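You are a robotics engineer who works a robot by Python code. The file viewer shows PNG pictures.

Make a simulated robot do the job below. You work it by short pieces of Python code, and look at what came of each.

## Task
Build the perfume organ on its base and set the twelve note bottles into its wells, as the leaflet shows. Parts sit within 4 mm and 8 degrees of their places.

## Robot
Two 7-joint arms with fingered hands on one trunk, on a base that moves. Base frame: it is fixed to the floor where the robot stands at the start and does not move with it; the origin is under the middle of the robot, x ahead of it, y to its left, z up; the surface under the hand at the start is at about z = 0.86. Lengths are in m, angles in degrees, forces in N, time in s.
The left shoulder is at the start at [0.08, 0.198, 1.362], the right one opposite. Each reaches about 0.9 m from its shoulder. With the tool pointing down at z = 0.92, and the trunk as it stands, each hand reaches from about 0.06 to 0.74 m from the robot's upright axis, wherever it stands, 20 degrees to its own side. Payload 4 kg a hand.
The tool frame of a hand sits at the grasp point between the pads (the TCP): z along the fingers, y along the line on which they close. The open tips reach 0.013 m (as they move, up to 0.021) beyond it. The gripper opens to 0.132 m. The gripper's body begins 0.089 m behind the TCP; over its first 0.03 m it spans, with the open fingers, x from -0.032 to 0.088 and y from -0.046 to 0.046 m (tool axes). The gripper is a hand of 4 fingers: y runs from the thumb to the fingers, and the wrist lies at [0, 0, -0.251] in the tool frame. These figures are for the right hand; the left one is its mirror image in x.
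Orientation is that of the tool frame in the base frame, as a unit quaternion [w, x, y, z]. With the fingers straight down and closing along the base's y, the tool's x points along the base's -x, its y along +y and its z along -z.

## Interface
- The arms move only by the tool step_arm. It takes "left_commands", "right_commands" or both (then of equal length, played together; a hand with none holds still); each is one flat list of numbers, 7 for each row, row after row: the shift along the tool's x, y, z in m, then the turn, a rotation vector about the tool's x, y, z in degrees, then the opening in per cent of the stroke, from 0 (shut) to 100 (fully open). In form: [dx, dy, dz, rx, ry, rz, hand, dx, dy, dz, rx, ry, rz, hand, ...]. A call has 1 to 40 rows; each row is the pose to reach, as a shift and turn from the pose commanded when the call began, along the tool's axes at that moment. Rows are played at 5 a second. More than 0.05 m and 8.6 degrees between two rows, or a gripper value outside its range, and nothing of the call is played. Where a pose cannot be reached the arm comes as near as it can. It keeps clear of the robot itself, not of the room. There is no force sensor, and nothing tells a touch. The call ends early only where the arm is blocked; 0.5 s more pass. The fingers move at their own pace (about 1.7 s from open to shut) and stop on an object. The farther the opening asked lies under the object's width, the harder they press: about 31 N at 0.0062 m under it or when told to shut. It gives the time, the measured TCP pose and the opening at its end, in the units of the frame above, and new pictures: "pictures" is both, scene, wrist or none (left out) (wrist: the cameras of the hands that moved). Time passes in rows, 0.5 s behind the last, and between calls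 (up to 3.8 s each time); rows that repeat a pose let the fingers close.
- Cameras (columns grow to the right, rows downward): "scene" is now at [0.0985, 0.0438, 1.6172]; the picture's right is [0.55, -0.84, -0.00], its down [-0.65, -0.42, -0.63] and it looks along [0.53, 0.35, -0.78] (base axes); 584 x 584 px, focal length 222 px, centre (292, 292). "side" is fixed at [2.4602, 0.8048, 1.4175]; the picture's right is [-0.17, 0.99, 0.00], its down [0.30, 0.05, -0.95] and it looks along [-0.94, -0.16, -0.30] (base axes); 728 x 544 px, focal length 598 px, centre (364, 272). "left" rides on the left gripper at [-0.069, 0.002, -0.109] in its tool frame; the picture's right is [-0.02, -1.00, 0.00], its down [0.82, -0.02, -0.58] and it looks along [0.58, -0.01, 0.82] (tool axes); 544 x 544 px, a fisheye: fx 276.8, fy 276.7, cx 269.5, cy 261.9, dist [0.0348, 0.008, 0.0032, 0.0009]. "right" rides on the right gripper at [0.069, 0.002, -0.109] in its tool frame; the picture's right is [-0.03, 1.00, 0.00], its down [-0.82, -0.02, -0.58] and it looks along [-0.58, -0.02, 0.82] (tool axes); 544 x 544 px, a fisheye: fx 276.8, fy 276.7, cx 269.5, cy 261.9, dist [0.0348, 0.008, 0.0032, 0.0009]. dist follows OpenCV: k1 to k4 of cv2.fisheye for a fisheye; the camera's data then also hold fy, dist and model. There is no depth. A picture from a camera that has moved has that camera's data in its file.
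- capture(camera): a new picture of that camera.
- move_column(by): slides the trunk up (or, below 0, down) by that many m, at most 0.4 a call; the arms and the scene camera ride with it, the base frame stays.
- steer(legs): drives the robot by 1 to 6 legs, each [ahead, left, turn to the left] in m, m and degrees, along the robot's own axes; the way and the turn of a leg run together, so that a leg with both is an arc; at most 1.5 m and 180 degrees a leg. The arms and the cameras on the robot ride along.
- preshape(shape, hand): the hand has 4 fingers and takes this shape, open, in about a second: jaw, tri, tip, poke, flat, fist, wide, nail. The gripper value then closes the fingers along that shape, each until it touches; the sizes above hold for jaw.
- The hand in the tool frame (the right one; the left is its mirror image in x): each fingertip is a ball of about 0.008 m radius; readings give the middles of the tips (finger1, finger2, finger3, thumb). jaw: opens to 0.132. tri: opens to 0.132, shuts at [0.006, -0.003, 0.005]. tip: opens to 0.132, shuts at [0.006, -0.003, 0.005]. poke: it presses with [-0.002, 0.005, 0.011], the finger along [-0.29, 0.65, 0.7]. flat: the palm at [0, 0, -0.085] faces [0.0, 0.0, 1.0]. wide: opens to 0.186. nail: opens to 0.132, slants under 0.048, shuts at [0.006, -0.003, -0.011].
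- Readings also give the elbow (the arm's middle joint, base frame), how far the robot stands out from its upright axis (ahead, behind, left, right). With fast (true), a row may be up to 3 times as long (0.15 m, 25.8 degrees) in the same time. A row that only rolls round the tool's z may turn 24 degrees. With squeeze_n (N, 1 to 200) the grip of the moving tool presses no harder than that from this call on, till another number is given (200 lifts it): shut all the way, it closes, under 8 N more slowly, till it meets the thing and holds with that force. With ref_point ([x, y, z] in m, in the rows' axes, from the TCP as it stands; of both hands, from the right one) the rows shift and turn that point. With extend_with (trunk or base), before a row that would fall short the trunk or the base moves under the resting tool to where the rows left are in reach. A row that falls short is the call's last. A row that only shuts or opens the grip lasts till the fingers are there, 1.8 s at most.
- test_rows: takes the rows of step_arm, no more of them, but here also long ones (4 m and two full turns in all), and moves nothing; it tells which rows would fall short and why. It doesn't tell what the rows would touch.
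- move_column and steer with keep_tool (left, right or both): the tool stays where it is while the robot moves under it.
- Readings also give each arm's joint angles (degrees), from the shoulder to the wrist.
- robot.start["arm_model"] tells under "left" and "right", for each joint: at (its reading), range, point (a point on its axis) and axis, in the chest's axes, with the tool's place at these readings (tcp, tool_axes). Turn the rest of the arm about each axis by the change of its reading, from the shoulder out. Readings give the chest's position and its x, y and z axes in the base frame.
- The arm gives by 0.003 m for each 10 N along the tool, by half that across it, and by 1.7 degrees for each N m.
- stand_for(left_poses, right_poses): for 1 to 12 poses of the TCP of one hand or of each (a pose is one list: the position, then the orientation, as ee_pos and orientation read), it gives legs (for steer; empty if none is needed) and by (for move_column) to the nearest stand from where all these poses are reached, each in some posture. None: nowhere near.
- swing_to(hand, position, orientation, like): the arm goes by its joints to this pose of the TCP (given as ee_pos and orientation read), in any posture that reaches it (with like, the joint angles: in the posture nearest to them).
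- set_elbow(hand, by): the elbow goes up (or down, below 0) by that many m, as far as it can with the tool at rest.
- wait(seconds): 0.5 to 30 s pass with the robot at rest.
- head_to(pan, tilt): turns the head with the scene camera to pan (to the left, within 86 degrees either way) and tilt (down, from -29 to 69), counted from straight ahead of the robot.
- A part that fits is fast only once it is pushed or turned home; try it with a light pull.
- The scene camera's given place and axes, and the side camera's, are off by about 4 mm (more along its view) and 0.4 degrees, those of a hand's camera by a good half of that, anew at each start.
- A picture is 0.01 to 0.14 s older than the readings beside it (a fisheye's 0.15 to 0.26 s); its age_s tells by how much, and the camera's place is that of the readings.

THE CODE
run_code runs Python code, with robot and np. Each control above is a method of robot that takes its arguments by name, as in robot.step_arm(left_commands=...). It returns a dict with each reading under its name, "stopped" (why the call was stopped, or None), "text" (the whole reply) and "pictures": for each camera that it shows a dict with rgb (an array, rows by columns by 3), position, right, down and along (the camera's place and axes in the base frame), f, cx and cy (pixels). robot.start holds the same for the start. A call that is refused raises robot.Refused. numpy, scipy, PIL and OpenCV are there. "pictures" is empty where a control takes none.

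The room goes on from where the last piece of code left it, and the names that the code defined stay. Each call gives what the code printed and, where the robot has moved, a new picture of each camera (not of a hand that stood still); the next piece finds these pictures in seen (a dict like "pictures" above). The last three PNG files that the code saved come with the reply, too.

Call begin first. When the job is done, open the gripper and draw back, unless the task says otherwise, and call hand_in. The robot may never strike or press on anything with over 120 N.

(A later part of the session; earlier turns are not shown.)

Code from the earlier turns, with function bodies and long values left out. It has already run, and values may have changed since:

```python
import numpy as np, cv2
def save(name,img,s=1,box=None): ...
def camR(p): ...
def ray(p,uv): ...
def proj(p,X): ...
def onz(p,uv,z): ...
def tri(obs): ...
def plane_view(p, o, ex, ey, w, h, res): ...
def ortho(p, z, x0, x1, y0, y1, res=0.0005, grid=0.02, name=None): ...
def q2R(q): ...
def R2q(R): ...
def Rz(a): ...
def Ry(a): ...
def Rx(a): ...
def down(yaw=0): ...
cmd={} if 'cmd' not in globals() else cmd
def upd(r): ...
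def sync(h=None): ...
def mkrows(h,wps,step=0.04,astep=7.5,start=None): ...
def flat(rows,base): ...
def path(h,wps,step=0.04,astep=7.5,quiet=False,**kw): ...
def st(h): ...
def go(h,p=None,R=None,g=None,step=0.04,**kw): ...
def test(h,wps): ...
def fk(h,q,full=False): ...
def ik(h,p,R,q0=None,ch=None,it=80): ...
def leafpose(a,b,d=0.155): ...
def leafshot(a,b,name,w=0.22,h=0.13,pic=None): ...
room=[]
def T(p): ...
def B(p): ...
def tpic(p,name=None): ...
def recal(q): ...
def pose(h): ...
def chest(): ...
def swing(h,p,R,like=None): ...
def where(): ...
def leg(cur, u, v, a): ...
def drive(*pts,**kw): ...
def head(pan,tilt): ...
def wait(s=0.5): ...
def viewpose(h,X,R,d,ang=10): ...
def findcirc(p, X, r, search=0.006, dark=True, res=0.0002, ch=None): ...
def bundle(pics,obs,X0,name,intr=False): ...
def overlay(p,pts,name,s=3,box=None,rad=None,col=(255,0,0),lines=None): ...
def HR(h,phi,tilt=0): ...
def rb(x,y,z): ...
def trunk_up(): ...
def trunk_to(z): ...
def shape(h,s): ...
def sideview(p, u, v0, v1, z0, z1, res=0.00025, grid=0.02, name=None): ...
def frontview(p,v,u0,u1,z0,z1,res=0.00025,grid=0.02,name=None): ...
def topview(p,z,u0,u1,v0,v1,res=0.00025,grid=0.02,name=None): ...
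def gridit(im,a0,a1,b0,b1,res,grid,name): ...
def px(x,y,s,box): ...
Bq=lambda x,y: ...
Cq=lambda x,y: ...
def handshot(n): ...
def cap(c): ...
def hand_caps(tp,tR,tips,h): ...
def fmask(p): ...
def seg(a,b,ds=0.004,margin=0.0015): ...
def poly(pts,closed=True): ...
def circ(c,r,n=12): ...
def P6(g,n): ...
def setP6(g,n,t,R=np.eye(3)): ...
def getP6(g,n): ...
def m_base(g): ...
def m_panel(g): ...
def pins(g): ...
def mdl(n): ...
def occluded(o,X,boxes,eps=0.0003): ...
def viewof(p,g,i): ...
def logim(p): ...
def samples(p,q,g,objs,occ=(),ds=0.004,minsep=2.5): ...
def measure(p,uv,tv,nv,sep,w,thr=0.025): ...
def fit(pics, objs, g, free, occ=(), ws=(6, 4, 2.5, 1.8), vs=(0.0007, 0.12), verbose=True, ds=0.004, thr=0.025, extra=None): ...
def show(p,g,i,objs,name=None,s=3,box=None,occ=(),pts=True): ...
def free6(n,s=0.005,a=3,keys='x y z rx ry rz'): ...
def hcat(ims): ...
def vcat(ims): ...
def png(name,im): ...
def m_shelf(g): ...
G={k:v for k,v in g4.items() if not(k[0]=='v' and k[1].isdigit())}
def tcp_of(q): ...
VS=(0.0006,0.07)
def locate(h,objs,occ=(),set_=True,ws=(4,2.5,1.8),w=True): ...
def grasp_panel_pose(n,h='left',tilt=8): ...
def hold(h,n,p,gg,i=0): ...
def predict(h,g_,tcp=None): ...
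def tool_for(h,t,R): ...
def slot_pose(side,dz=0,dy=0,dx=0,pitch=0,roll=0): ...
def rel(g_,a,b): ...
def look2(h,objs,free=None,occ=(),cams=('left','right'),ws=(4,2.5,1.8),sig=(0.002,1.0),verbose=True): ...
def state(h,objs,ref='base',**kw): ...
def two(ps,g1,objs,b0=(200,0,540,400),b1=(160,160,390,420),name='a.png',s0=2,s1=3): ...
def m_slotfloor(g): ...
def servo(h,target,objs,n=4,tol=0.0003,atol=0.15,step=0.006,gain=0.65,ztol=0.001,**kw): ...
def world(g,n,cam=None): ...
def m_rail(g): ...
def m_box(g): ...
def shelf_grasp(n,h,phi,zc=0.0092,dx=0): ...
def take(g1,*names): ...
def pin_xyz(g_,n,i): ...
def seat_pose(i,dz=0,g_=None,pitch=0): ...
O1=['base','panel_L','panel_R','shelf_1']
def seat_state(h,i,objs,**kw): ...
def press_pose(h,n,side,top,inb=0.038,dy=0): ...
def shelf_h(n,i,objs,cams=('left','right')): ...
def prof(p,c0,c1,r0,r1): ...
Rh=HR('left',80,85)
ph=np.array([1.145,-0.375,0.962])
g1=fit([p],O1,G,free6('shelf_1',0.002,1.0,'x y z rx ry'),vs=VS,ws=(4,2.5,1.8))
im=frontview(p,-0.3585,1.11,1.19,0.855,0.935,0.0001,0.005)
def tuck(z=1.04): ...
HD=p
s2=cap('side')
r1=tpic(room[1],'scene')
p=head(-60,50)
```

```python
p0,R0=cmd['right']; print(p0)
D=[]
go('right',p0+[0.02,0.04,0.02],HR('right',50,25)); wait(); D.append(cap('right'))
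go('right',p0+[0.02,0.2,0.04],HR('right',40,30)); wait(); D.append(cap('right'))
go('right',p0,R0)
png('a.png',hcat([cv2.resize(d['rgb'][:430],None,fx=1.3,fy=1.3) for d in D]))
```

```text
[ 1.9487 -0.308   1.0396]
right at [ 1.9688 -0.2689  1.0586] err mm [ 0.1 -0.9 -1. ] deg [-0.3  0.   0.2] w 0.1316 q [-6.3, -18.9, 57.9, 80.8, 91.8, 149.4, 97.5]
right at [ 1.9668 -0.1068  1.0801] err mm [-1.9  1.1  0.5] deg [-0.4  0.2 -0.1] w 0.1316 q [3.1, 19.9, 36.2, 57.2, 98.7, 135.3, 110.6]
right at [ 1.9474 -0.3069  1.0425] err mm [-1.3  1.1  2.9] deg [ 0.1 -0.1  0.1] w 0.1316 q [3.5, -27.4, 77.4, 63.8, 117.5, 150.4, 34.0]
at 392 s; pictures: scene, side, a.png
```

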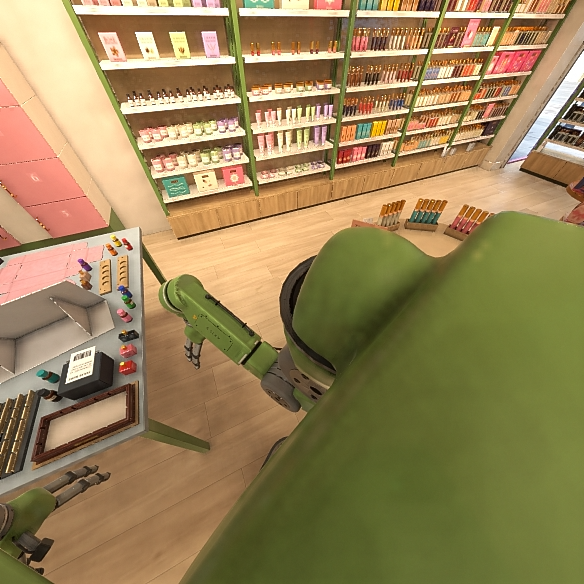

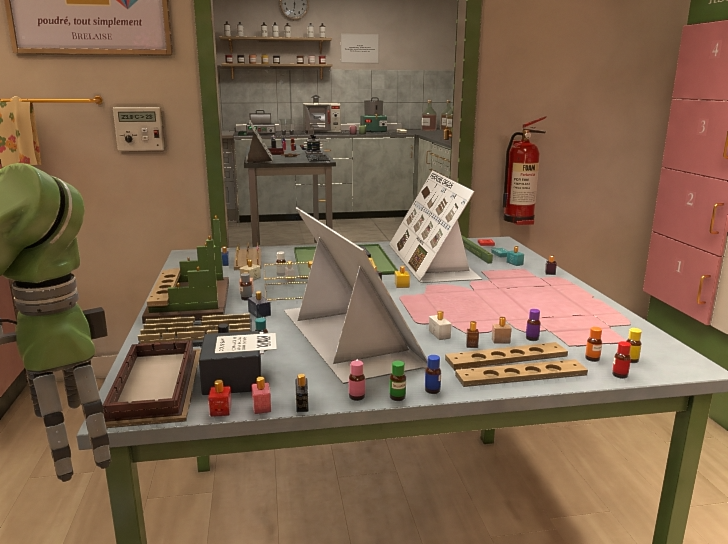

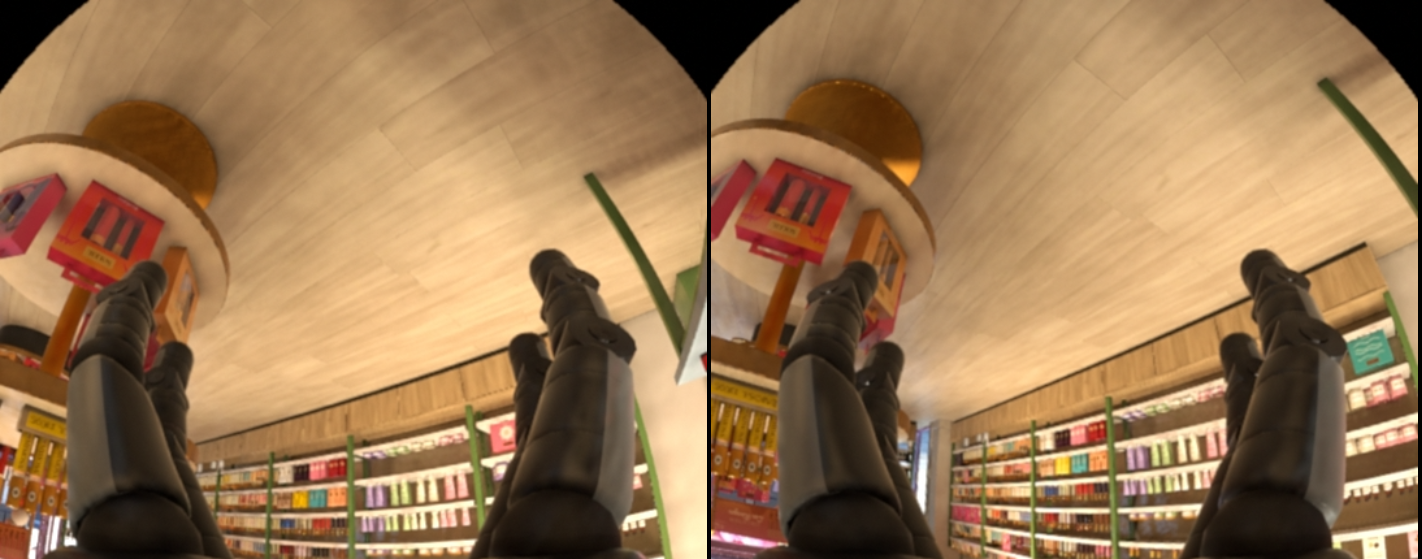

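```python
def circfit(Pts):
    Pts=np.array(Pts)[:,:2]; A=np.c_[2*Pts,np.ones(len(Pts))]; s=np.linalg.lstsq(A,(Pts**2).sum(1),rcond=None)[0]; return s[:2],np.sqrt(s[2]+s[:2]@s[:2])
print(circfit(onz(D[0],np.array([(85,130),(110,107),(150,100),(200,125),(217,165),(210,203)])/1.3,0.0)))
print(circfit(onz(D[1],(np.array([(787,113),(810,88),(850,80),(900,103),(922,145),(913,183)])-[711,0])/1.3,0.0)))
for z in(0.4,0.5,0.6): print(z,circfit(onz(D[0],np.array([(0,150),(50,141),(120,158),(190,212),(222,270),(212,312)])/1.3,z)),circfit(onz(D[1],(np.array([(712,135),(760,127),(830,145),(900,195),(930,255),(918,295)])-[711,0])/1.3,z)))
for z in(0.9,0.95,1.0): print(z,circfit(onz(HD,np.array([(405,325),(420,345),(455,357),(495,361),(540,356),(570,343),(581,325)])/1.7,z)))
```

```text
(array([ 2.8795, -0.3403]), np.float64(0.2791714445550628))
(array([ 2.8937, -0.3424]), np.float64(0.28429787794872674))
0.4 (array([ 3.021 , -0.3577]), np.float64(0.46970640193076385)) (array([ 3.0448, -0.3852]), np.float64(0.48947815893107566))
0.5 (array([ 2.8656, -0.3564]), np.float64(0.40469828699824617)) (array([ 2.8861, -0.3566]), np.float64(0.42287907206583447))
0.6 (array([ 2.7103, -0.3551]), np.float64(0.33969017206573887)) (array([ 2.7274, -0.3281]), np.float64(0.35627998520059884))
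0.9 (array([ 3.1571, -0.2743]), np.float64(0.4818815730589765))
0.95 (array([ 3.0258, -0.3101]), np.float64(0.4516126300276338))
1.0 (array([ 2.8944, -0.3458]), np.float64(0.4213436869962776))
at 392 s; pictures: none, as the robot has not moved
```

```python
drive((2.06,-0.55,100),(2.07,0.35,100),(2.10,0.60,180))
head(0,55)
FS=[]
for p,R in [([1.60,0.42,1.04],HR('left',180,0)),([1.55,0.40,1.0],HR('left',135,0)),([1.54,0.40,0.99],HR('left',90,0))]:
    go('left',p,R); wait(); FS.append(cap('left'))
topview(FS[0],0.872,1.30,1.70,0.15,0.75,0.0006,0.05,'a.png');
```

```text
robot [ 2.059 -0.544 99.2  ] out [0.51, 0.275, 0.306, 0.308]
robot [  2.074   0.34  100.   ] out [0.507, 0.275, 0.307, 0.307]
robot [   2.103    0.602 -178.5  ] out [0.507, 0.275, 0.307, 0.307]
left at [1.5987 0.4205 1.0423] err mm [-1.3  0.5  2.3] deg [-0.2  0.   0.3] w 0.131 q [-3.9, -14.4, 76.5, 47.9, 55.0, -141.8, -31.9]
left at [1.5497 0.3975 1.0005] err mm [-0.3 -2.5  0.5] deg [0.  0.3 0.2] w 0.131 q [-0.9, 3.3, 52.9, 50.1, 50.2, -134.8, -85.0]
left at [1.5411 0.3989 0.9913] err mm [ 1.1 -1.1  1.3] deg [ 0.2  0.1 -0. ] w 0.131 q [-1.0, 7.9, 43.9, 54.8, 50.6, -135.2, -129.8]
at 413 s; pictures: scene, right, left, side, a.png
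```

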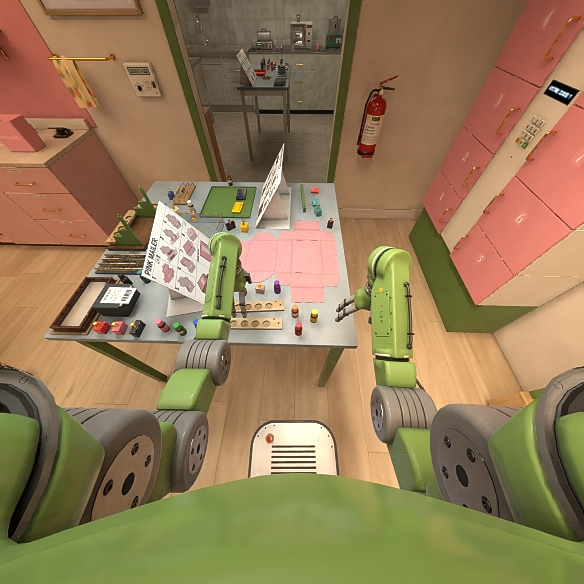

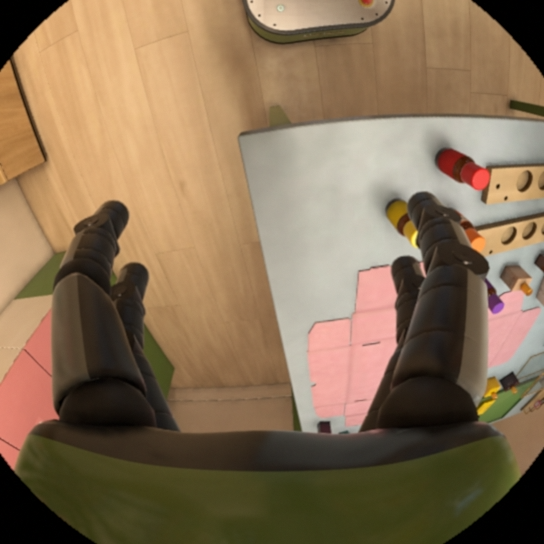

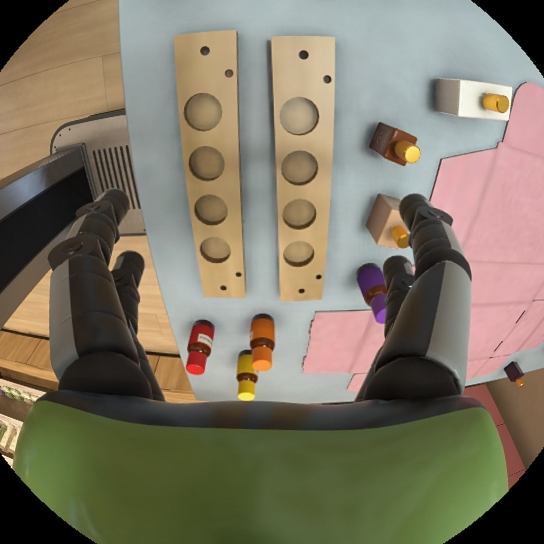

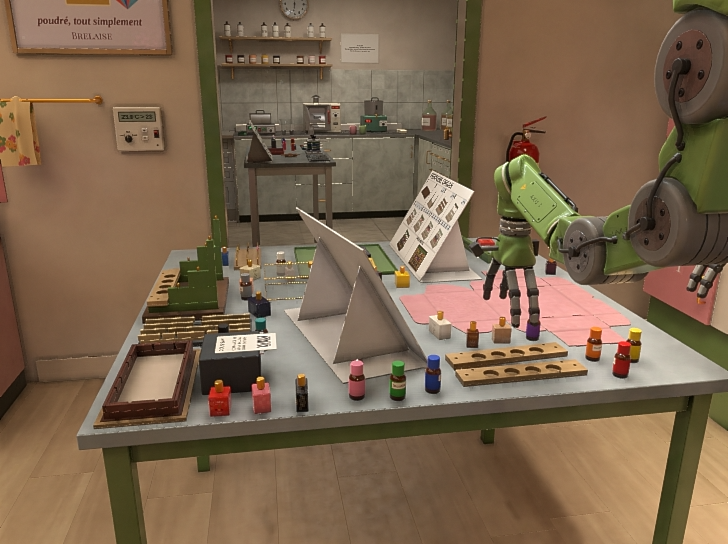

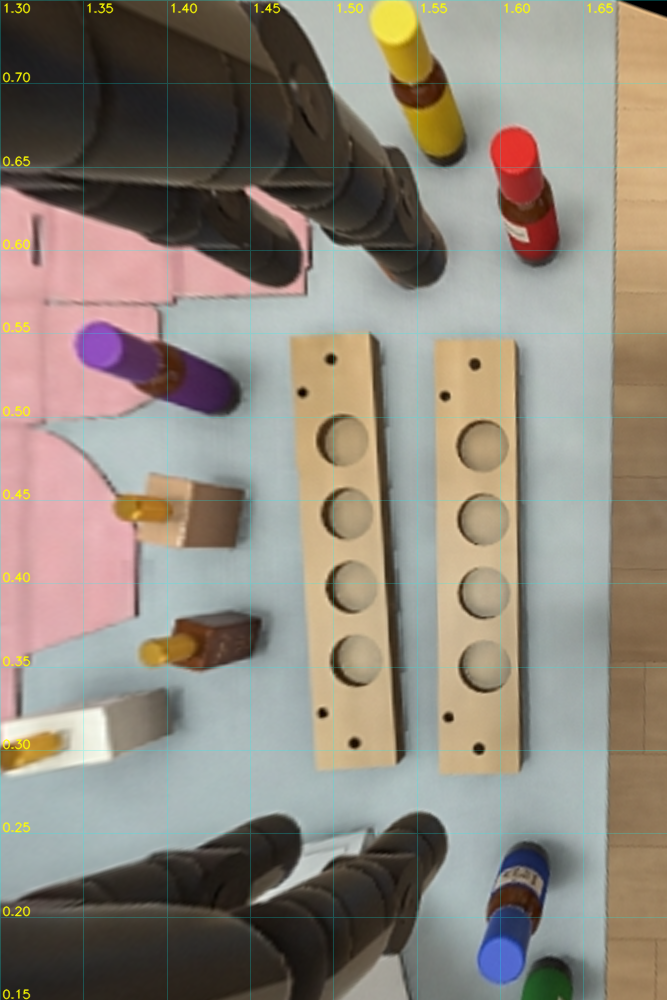

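```python
setP6(G,'shelf_2',[1.586,0.416,0.8603],Rz(-89.4)); setP6(G,'shelf_3',[1.505,0.419,0.8603],Rz(-86.5))
g1=fit(FS,['shelf_2','shelf_3'],G,{**free6('shelf_2',0.003,1,'x y rz'),**free6('shelf_3',0.003,1,'x y rz')},vs=VS); take(g1,'shelf_2','shelf_3')
BT=[]
for p,R in [([1.60,0.50,0.97],HR('left',90,30)),([1.66,0.55,0.97],HR('left',140,35)),([1.69,0.62,0.97],HR('left',180,35))]:
    print(ik('left',p,R))
    go('left',p,R); wait(); BT.append(cap('left'))
png('a.png',hcat([cv2.resize(b['rgb'][120:340,140:400][::-1,::-1],None,fx=2.6,fy=2.6,interpolation=cv2.INTER_CUBIC) for b in BT[:2]]))
save('b.png',BT[2]['rgb'][100:340,120:400][::-1,::-1],4)
```

```text
n [371, 529, 343] med|r| [0.19, 0.14, 0.12]
shelf_2.x 1586.3(0.4)  shelf_2.y 416.7(0.4)  shelf_2.rz -89.52(0.06)  shelf_3.x 1506.2(0.4)  shelf_3.y 420.0(0.4)  shelf_3.rz -86.49(0.06)
(array([   2.5015,   -6.4208,   47.585 ,   60.1952,   75.8738, -127.16  , -132.3105]), np.float64(0.00016143755555180416))
left at [1.5998 0.5015 0.971 ] err mm [-0.2  1.5  1. ] deg [-0.1  0.3  0.1] w 0.131 q [2.0, -6.7, 46.8, 62.2, 76.0, -127.5, -131.3]
(array([-13.46  , -39.4057,  48.2685,  94.4657,  41.3236, -85.8246, -93.509 ]), np.float64(3.572669804704067e-06))
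left at [1.6603 0.5495 0.9712] err mm [ 0.3 -0.5  1.2] deg [-0.2  0.1  0.3] w 0.131 q [-13.8, -39.3, 47.7, 95.3, 40.9, -86.0, -92.8]
(array([-49.7725, -35.2906,  51.3656,  86.9362,   2.7654, -94.9202, -13.4139]), np.float64(2.877864559941593e-06))
left at [1.6899 0.6206 0.9709] err mm [-0.1  0.6  0.9] deg [-0.5  0.4  0.5] w 0.131 q [-50.8, -35.2, 51.3, 86.8, 1.8, -95.4, -12.0]
at 420 s; pictures: scene, left, side, a.png, b.png
```

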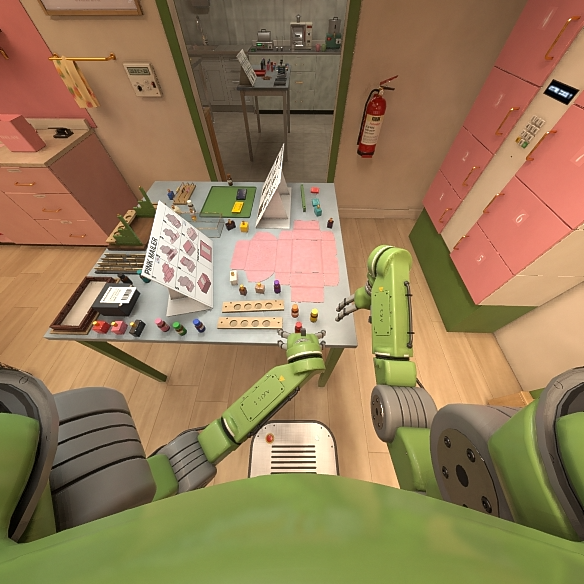

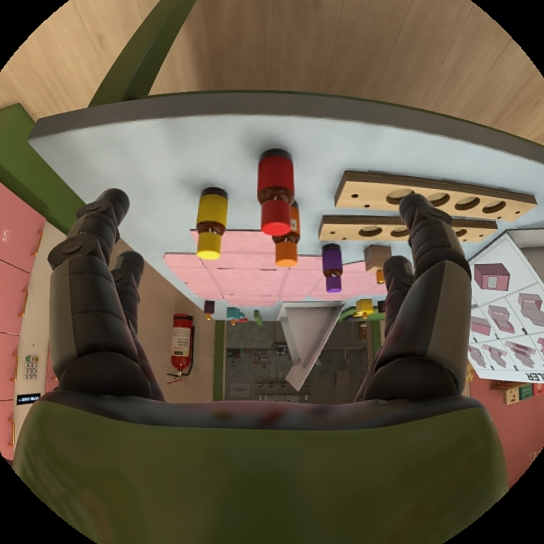

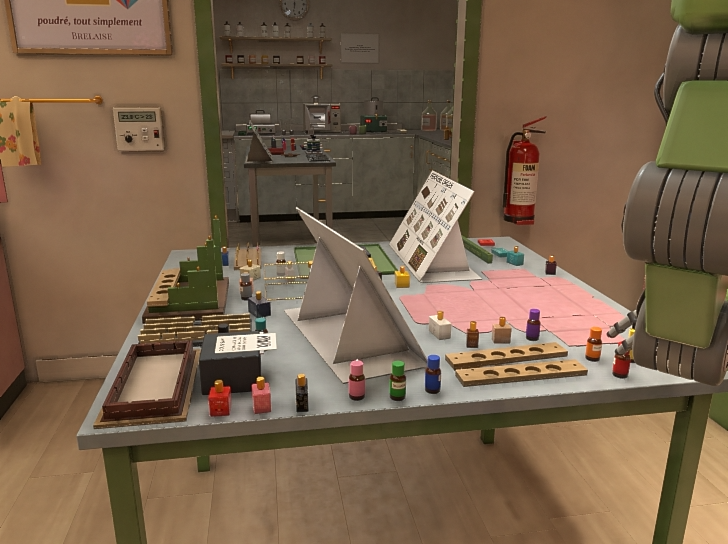

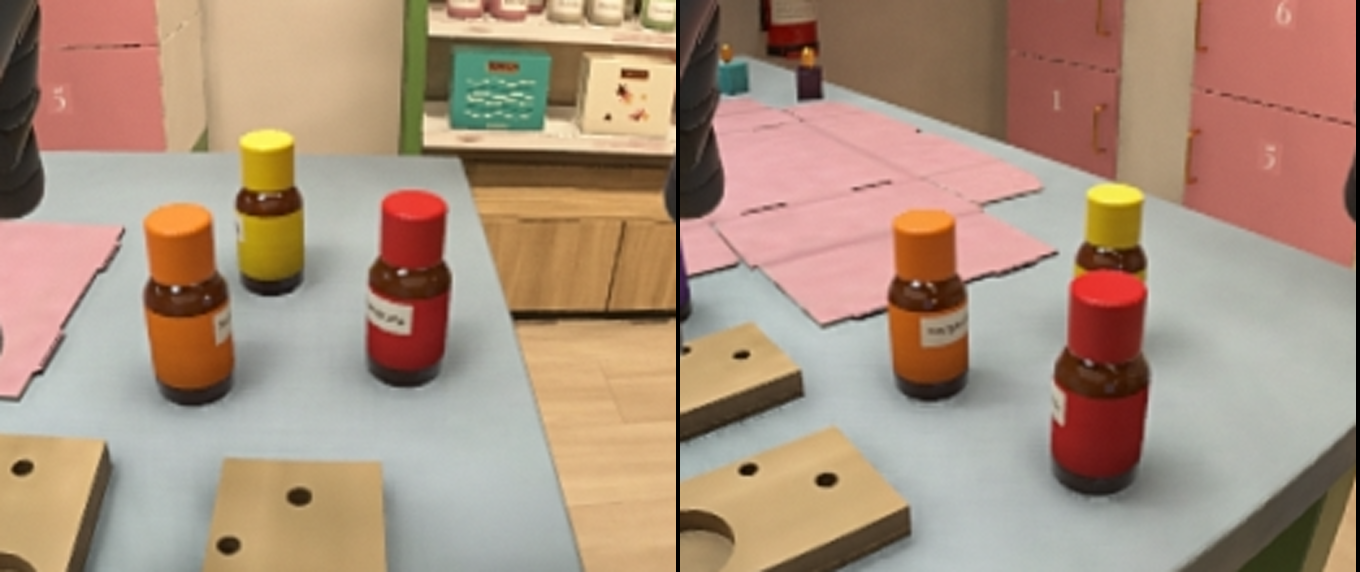

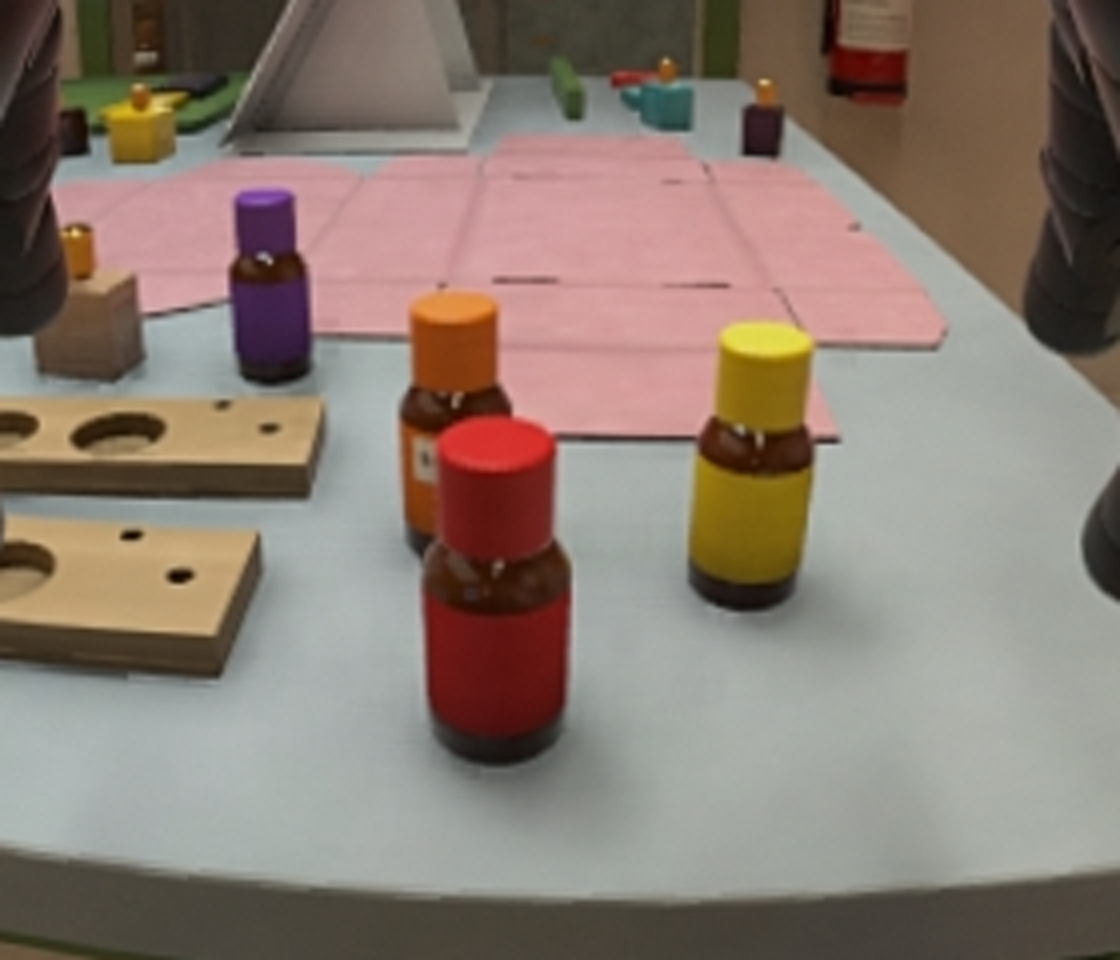

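```python
def refit(h,n,objs,keys='x y rz',ws=(8,5,3,2),lim=0.35,occ=()):
    wait(); p=cap(h); g1=fit([p],objs,G,free6(n,0.003,1.0,keys),vs=VS,ws=ws,verbose=False,occ=occ)
    k=objs.index(n); r=fit.r[0][fit.M[0][0][:,0]==k]; med=float(np.median(np.abs(r)))
    tp,tR=tcp_of(viewof(p,g1,0)); print(' refit',n,'moved mm/deg',((getP6(g1,n)-getP6(G,n))*[1000,1000,1000,1,1,1]).round(1),'n',len(r),'med',round(med,2),'inl',round(float((np.abs(r)<0.7).mean()),2),'tcp-cmd',((tp-cmd[h][0])*1000).round(1))
    refit.last=(p,g1)
    if med>lim: show(p,g1,0,objs,'a.png',2,(0,0,544,430)); raise RuntimeError('poor fit')
    take(g1,n); cmd[h]=(tp,tR); return p,g1
def pick_shelf(n,objs,phi=180,h='left',off=0.0):
    pg,Rg=shelf_grasp(n,h,phi); go(h,pg+[0,0,0.11],Rg,g=41,quiet=True); go(h,pg+[0,0,0.05],Rg,step=0.02,quiet=True)
    for dz in (0.025,0.008,-0.0007):
        refit(h,n,objs); pg,Rg=shelf_grasp(n,h,phi); go(h,pg+P6(G,n)[1]@[0,off,dz],Rg,step=0.004 if dz<0.005 else 0.008,quiet=True)
    p,g1=refit(h,n,objs); pg,Rg=shelf_grasp(n,h,phi); print('tcp - grasp',(cmd[h][0]-pg)*1000)
    show(p,g1,0,objs,'a.png',2,(0,0,544,400))
go('left',[1.62,0.48,1.0],HR('left',110,5))
pick_shelf('shelf_2',['shelf_2','shelf_3'])
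```

```text
left at [1.6189 0.482  1.0005] err mm [-1.1  2.   0.5] deg [-0.2  0.1 -0.2] w 0.131 q [-9.8, -15.9, 62.8, 63.2, 56.3, -137.0, -98.3]
 refit shelf_2 moved mm/deg [ 0. -0.  0.  0.  0. -0.] n 247 med 0.13 inl 0.98 tcp-cmd [-0.2 -0.9  0.6]
 refit shelf_2 moved mm/deg [ 0.1 -0.   0.   0.   0.  -0. ] n 237 med 0.13 inl 0.96 tcp-cmd [ 0.7  0.9 -0.5]
 refit shelf_2 moved mm/deg [ 0.  -0.1  0.   0.   0.  -0. ] n 232 med 0.13 inl 0.96 tcp-cmd [-0.5  0.2  0.9]
 refit shelf_2 moved mm/deg [-0.2  0.1  0.   0.   0.   0. ] n 215 med 0.14 inl 0.96 tcp-cmd [-0.9  1.5  0.5]
tcp - grasp [-0.7899  1.3402 -0.2404]
at 431 s; pictures: scene, left, side, a.png
```

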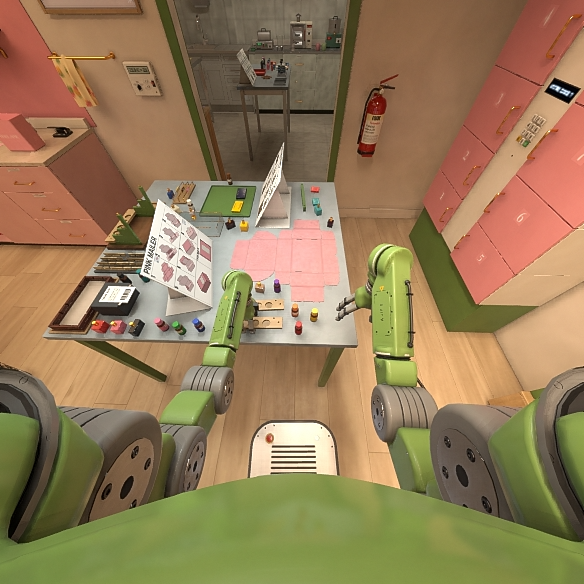

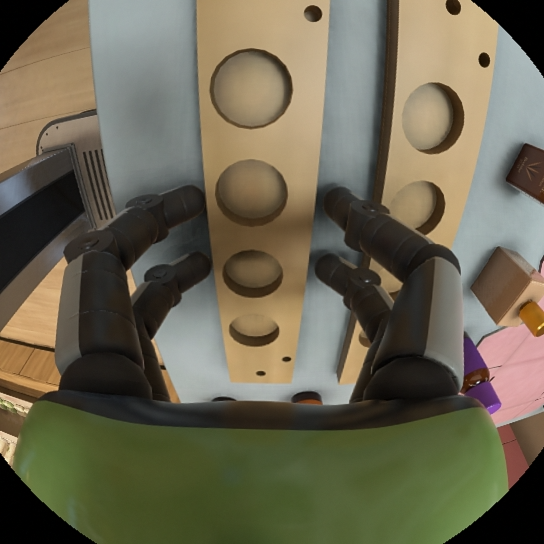

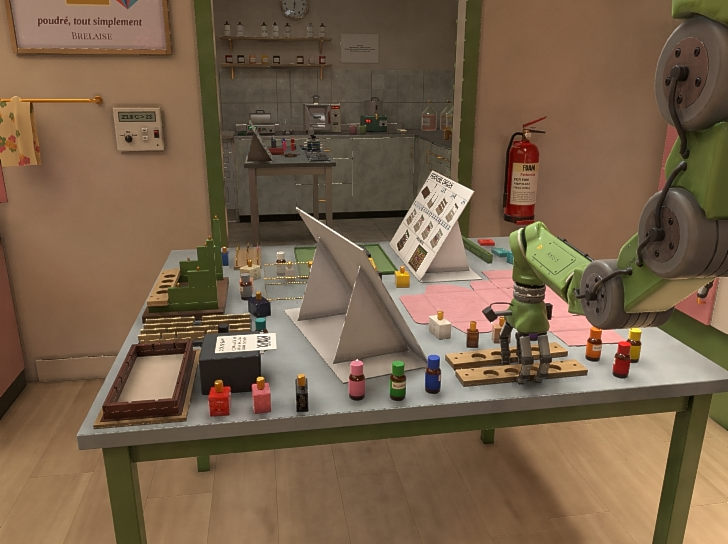

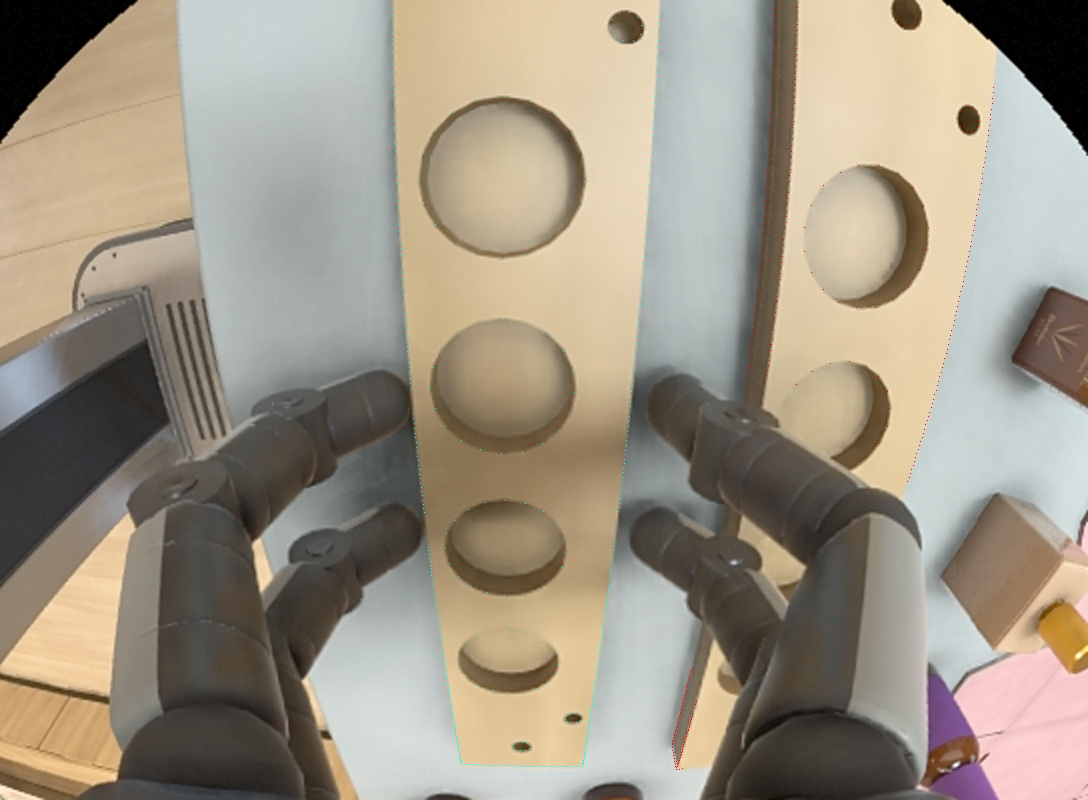

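```python
def lift_shelf(n,objs,h='left'):
    go(h,cmd[h][0]+[0,0,-0.0006],g=0,squeeze_n=15)
    wait(); p=cap(h); g1=fit([p],objs,G,free6(n,0.0015,1.0),vs=VS,ws=(4,2.5,2,1.5),verbose=False); hold(h,n,p,g1)
    p0=cmd[h][0]; path(h,[(p0+[0,0,0.012],None,None,0.004),(p0+[0,0,0.10],None,None,0.015)])
    ps,g1=look2(h,objs,cams=(h,),ws=(4,2.5,1.8),verbose=False); hold(h,n,ps[0],g1)
def back_from_far():
    drive((2.08,0.45,110),(2.06,-0.55,100),(2.02,-0.82,100),(1.45,-0.89,90),(0.99,-0.87,90))
lift_shelf('shelf_2',['shelf_2','shelf_3'])
a=where()[2]
path('left',[(rb(0.44,0.17,1.03),HR('left',a-80,0)),(None,HR('left',a,0)),(None,HR('left',a+90,0))],step=0.02,astep=6)
trunk_up()
back_from_far()
ps,g1=look2('left',['shelf_2'],cams=('left',),verbose=False); hold('left','shelf_2',ps[0],g1); print(pose('left')[0])
```

```text
left at [1.5862 0.4166 0.8731] err mm [ 0.7 -1.5 -0.6] deg [-0.  -0.2  0.1] w 0.0423 q [-3.3, 1.4, 34.0, 58.3, 38.1, -115.0, -139.4]
in hand [-0.0013  0.0004  0.0137] [179.7573  -0.3063 179.8536]
left at [1.5871 0.4181 0.9717] err mm [ 1.6  0.  -2. ] deg [-0.  -0.1 -0. ] w 0.0423 q [-3.4, -4.5, 51.0, 60.5, 51.2, -136.3, -126.2]
in hand [-0.0013  0.0003  0.0136] [179.5449  -0.3914 179.8655]
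left at [1.6685 0.4181 1.0304] err mm [ 0.8 -2.5  0.4] deg [ 0.2 -0.3  0.3] w 0.0421 q [-4.0, -38.9, 96.3, 51.3, 54.1, -139.9, 58.5]
robot [  2.078   0.446 111.9  ] out [0.508, 0.275, 0.275, 0.307]
robot [ 2.056 -0.539 99.3  ] out [0.506, 0.275, 0.275, 0.307]
robot [ 2.021 -0.814 99.9  ] out [0.512, 0.275, 0.275, 0.309]
robot [ 1.451 -0.892 90.2  ] out [0.507, 0.275, 0.275, 0.306]
robot [ 0.994 -0.87  90.3  ] out [0.507, 0.275, 0.275, 0.305]
in hand [-0.0012 -0.0003  0.0135] [-179.4143   -0.2312 -179.9358]
[ 0.8222 -0.4359  1.0492]
at 462 s; pictures: scene, right, left, side
```

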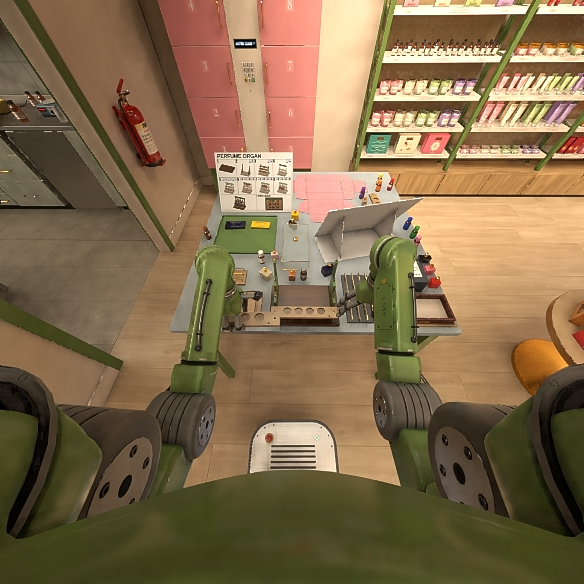

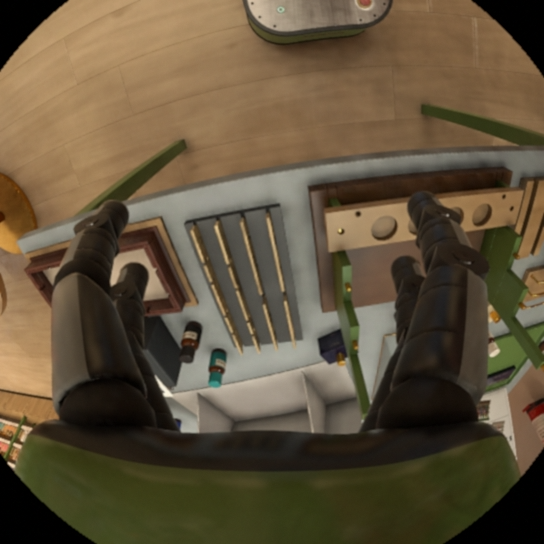

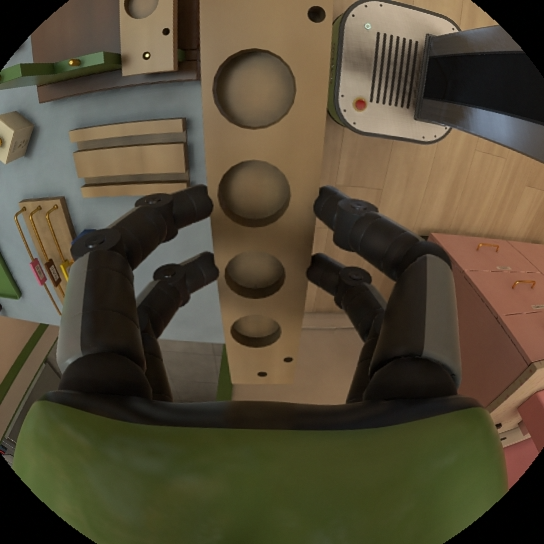

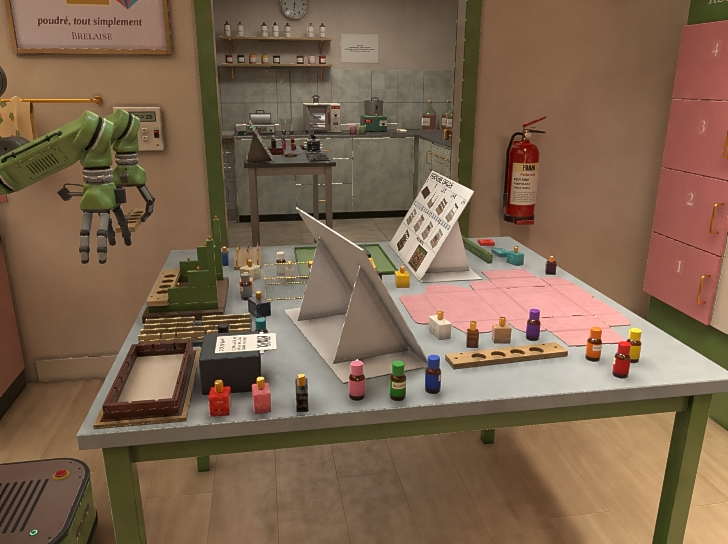

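```python
def observer(z,v):
    Ro=HR('right',160,28); po=np.array([1.24,v,z])
    path('right',[([1.34,-0.42,1.03],HR('right',120,10)),(po+[0.04,-0.01,0.02],Ro),(po,Ro)],step=0.03)
def unobserve():
    p0,R0=cmd['right']; path('right',[(p0+[0.05,-0.01,0.02],None),([1.36,-0.44,1.03],HR('right',110,5))],step=0.03,quiet=True)
observer(0.985,-0.315)
O2=['base','panel_L','panel_R','shelf_1','shelf_2']
tp,tR=tool_for('left',*seat_pose(1,0.04))
path('left',[([tp[0],-0.41,1.01],tR),(tp+[0,-0.035,0.0],tR)],step=0.025)
frS={**free6('panel_R',0.0007,0.6,'x y ry rz'),**free6('panel_L',0.0007,0.6,'x y ry rz'),**free6('base',0.0007,0.2,'x y rz'),**free6('shelf_1',0.001,0.5)}
ps,g1=look2('left',O2,free=frS)
for i in (1,2): print(pin_xyz(g1,'panel_L',i)-pin_xyz(G,'panel_L',i),pin_xyz(g1,'panel_R',i)-pin_xyz(G,'panel_R',i),np.linalg.norm(pin_xyz(g1,'panel_L',i)-pin_xyz(g1,'panel_R',i)))
two(ps,g1,O2,(0,0,400,400),(60,60,400,420),s0=2,s1=2)
```

```text
right at [ 1.2425 -0.3193  0.9842] err mm [ 2.5 -4.3 -0.8] deg [-0.3 -0.   0.2] w 0.1316 q [20.9, -1.0, 54.4, 48.9, 163.7, 126.5, -39.4]
left at [ 1.0407 -0.3172  0.99  ] err mm [ 2.7 -0.8 -1.9] deg [-0.2  0.4  0.1] w 0.0418 q [-27.5, 19.2, 53.8, 24.9, 42.3, -122.1, 68.6]
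n [366, 672] med|r| [0.15, 0.27]
shelf_2.x 1041.6(0.3)  shelf_2.y -315.9(0.3)  shelf_2.z 975.5(0.2)  shelf_2.rx 0.32(0.41)  shelf_2.ry 0.54(0.09)  shelf_2.rz -0.58(0.07)  panel_R.x 1154.4(0.4)  panel_R.y -275.4(0.3)  panel_R.ry 0.18(0.16)  panel_R.rz -0.94(0.16)  panel_L.x 923.8(0.6)  panel_L.y -271.9(0.4)  panel_L.ry 0.20(0.39)  panel_L.rz -0.52(0.53)  base.x 1039.0(0.3)  base.y -273.1(0.3)  base.rz -0.81(0.07)  shelf_1.x 1038.7(0.7)  shelf_1.y -332.6(0.3)  shelf_1.z 900.5(0.4)  shelf_1.rx 0.77(0.45)  shelf_1.ry 0.15(0.18)  shelf_1.rz -0.77(0.11)
[-0.0001  0.0001 -0.    ] [ 0.0002 -0.0001 -0.    ] 0.23052318127923413
[-0.0002  0.0001 -0.    ] [ 0.0002 -0.0001 -0.    ] 0.2308681218985315
at 470 s; pictures: scene, right, left, side, a.png
```

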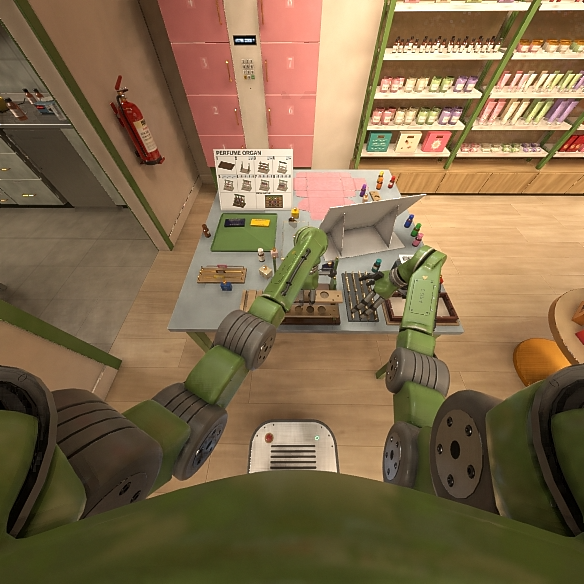

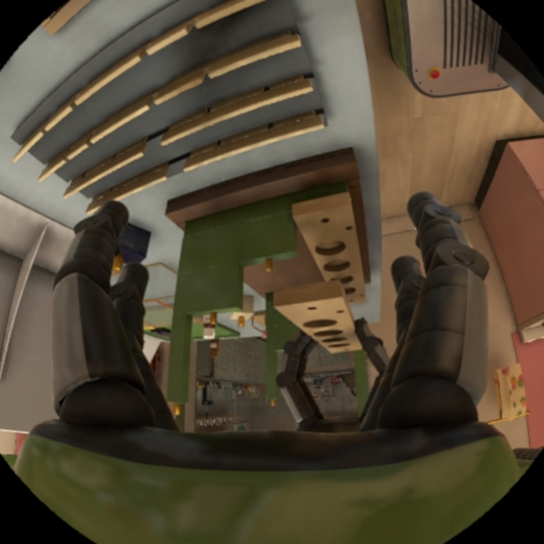

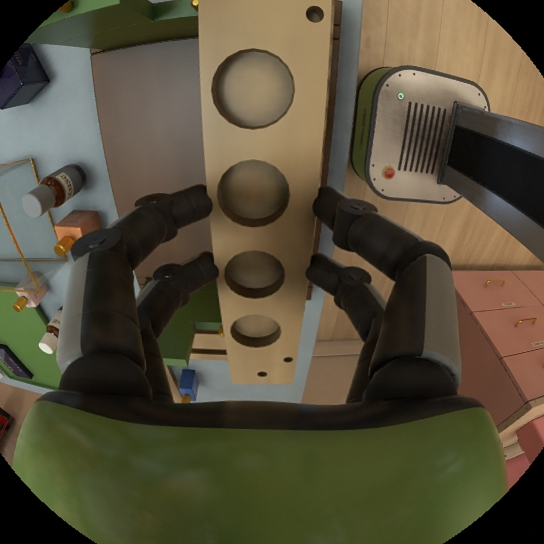

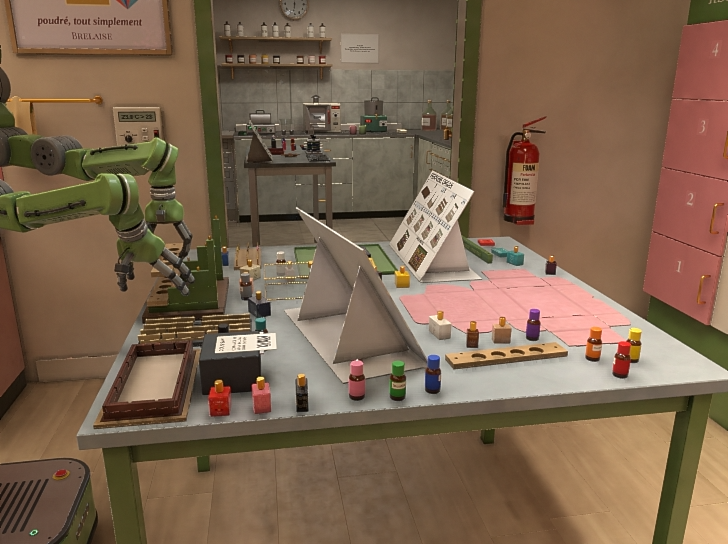

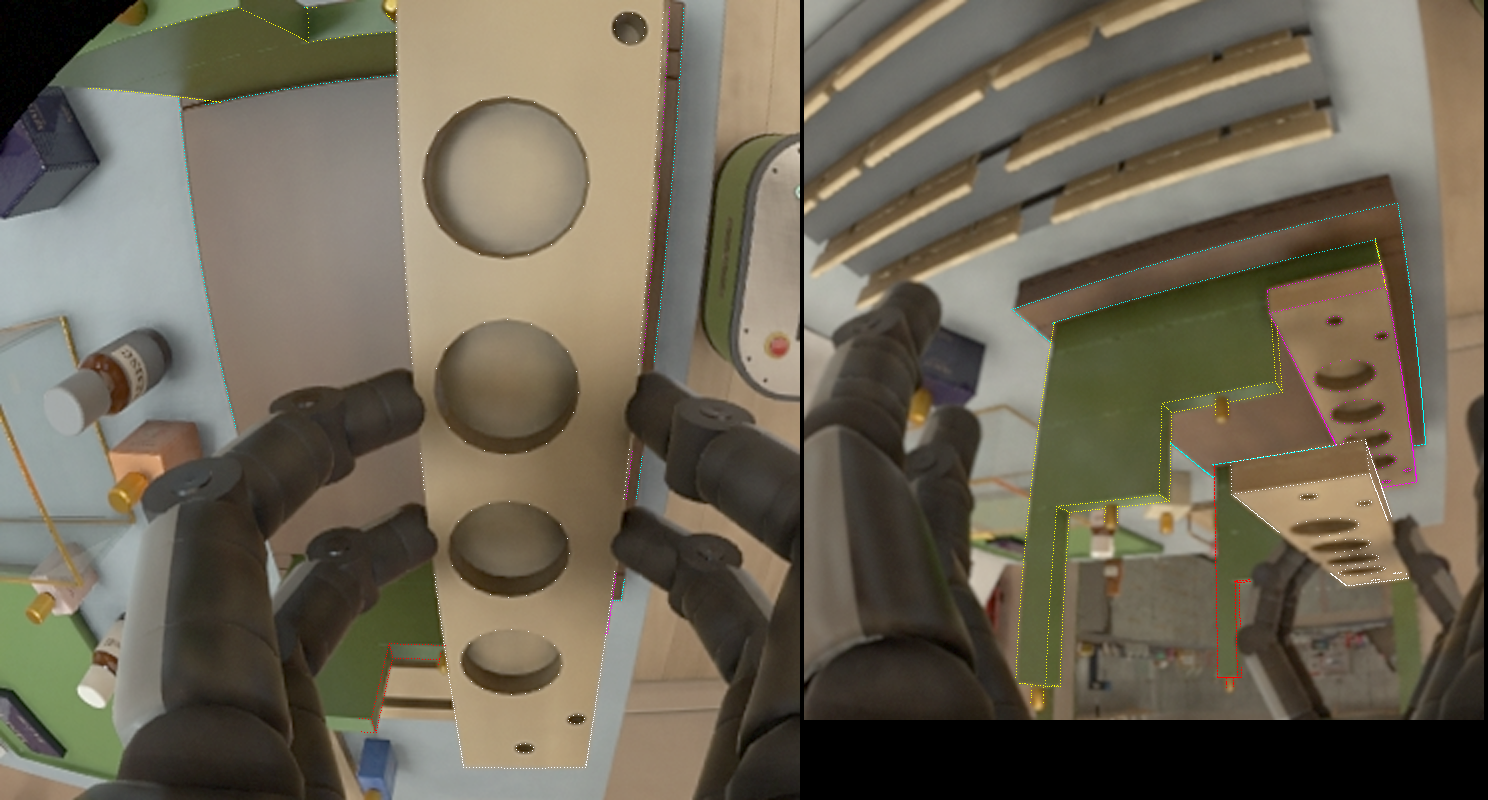

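```python
take(g1,'panel_R','panel_L','base','shelf_1'); hold('left','shelf_2',ps[0],g1)
def place_on_pins(i,objs,h='left'):
    t,R=seat_pose(i,0.016)
    servo(h,(t+[0,-0.005,0],R),objs,n=2,step=0.008)
    t,R=seat_pose(i,0.014); t=t+[0,-0.0002,0]
    ps,g1=servo(h,(t,R),objs,n=9,tol=0.00035,atol=0.12,step=0.003,gain=0.55)
    # straight down from where it is
    go(h,cmd[h][0]+[0,0,-0.007],step=0.001,quiet=True)
    return seat_state(h,i,objs)
ps,g1=place_on_pins(1,O2)
two(ps,g1,O2,(0,0,400,400),(160,160,390,420),s0=2,s1=3)
```

```text
in hand [-0.0012  0.0001  0.0138] [-179.0347   -0.3688  179.8898]
 servo err mm [  2.48 -28.87  20.89] deg [0.42 0.52 0.25] med [0.14, 0.26] inhand [-1.2  0.1 13.7]
 servo err mm [-0.13  1.06  2.51] deg [-0.42  0.19  0.31] med [0.16, 0.33] inhand [-1.2  0.4 13.7]
 servo err mm [-0.08 -3.56  4.43] deg [-0.55  0.17  0.32] med [0.16, 0.31] inhand [-1.2  0.4 13.7]
 servo err mm [ 0.51 -1.    0.33] deg [-0.22  0.28 -0.22] med [0.16, 0.32] inhand [-1.2  0.4 13.7]
 servo err mm [-0.25 -0.6   1.19] deg [-0.25 -0.16 -0.18] med [0.16, 0.34] inhand [-1.2  0.4 13.7]
 servo err mm [ 0.52 -0.32 -0.13] deg [-0.06 -0.07  0.14] med [0.17, 0.33] inhand [-1.2  0.4 13.7]
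 servo err mm [ 0.92 -0.12  0.21] deg [-0.14 -0.07  0.14] med [0.18, 0.32] inhand [-1.2  0.4 13.7]
 servo err mm [-0.02  0.53  0.06] deg [-0.03 -0.03  0.1 ] med [0.17, 0.32] inhand [-1.2  0.4 13.7]
 servo err mm [-0.84  0.05 -0.03] deg [ 0.09 -0.06  0.08] med [0.19, 0.34] inhand [-1.2  0.4 13.8]
 servo err mm [-0.64  0.45 -0.35] deg [ 0.12 -0.03  0.08] med [0.17, 0.32] inhand [-1.2  0.4 13.8]
 servo err mm [ 0.37 -0.41 -0.55] deg [ 0.21 -0.07  0.18] med [0.18, 0.32] inhand [-1.2  0.4 13.8]
 L mm [ 0.4 -0.   5.9] R mm [-0.1  0.3  6.5] roll -0.07 | tcp-cmd [-0.2  0.8 -0.3] | inhand [-1.2  0.4 13.7] [ 0.29 -0.02  0.01] med [0.16, 0.31]
at 483 s; pictures: scene, left, side, a.png
```

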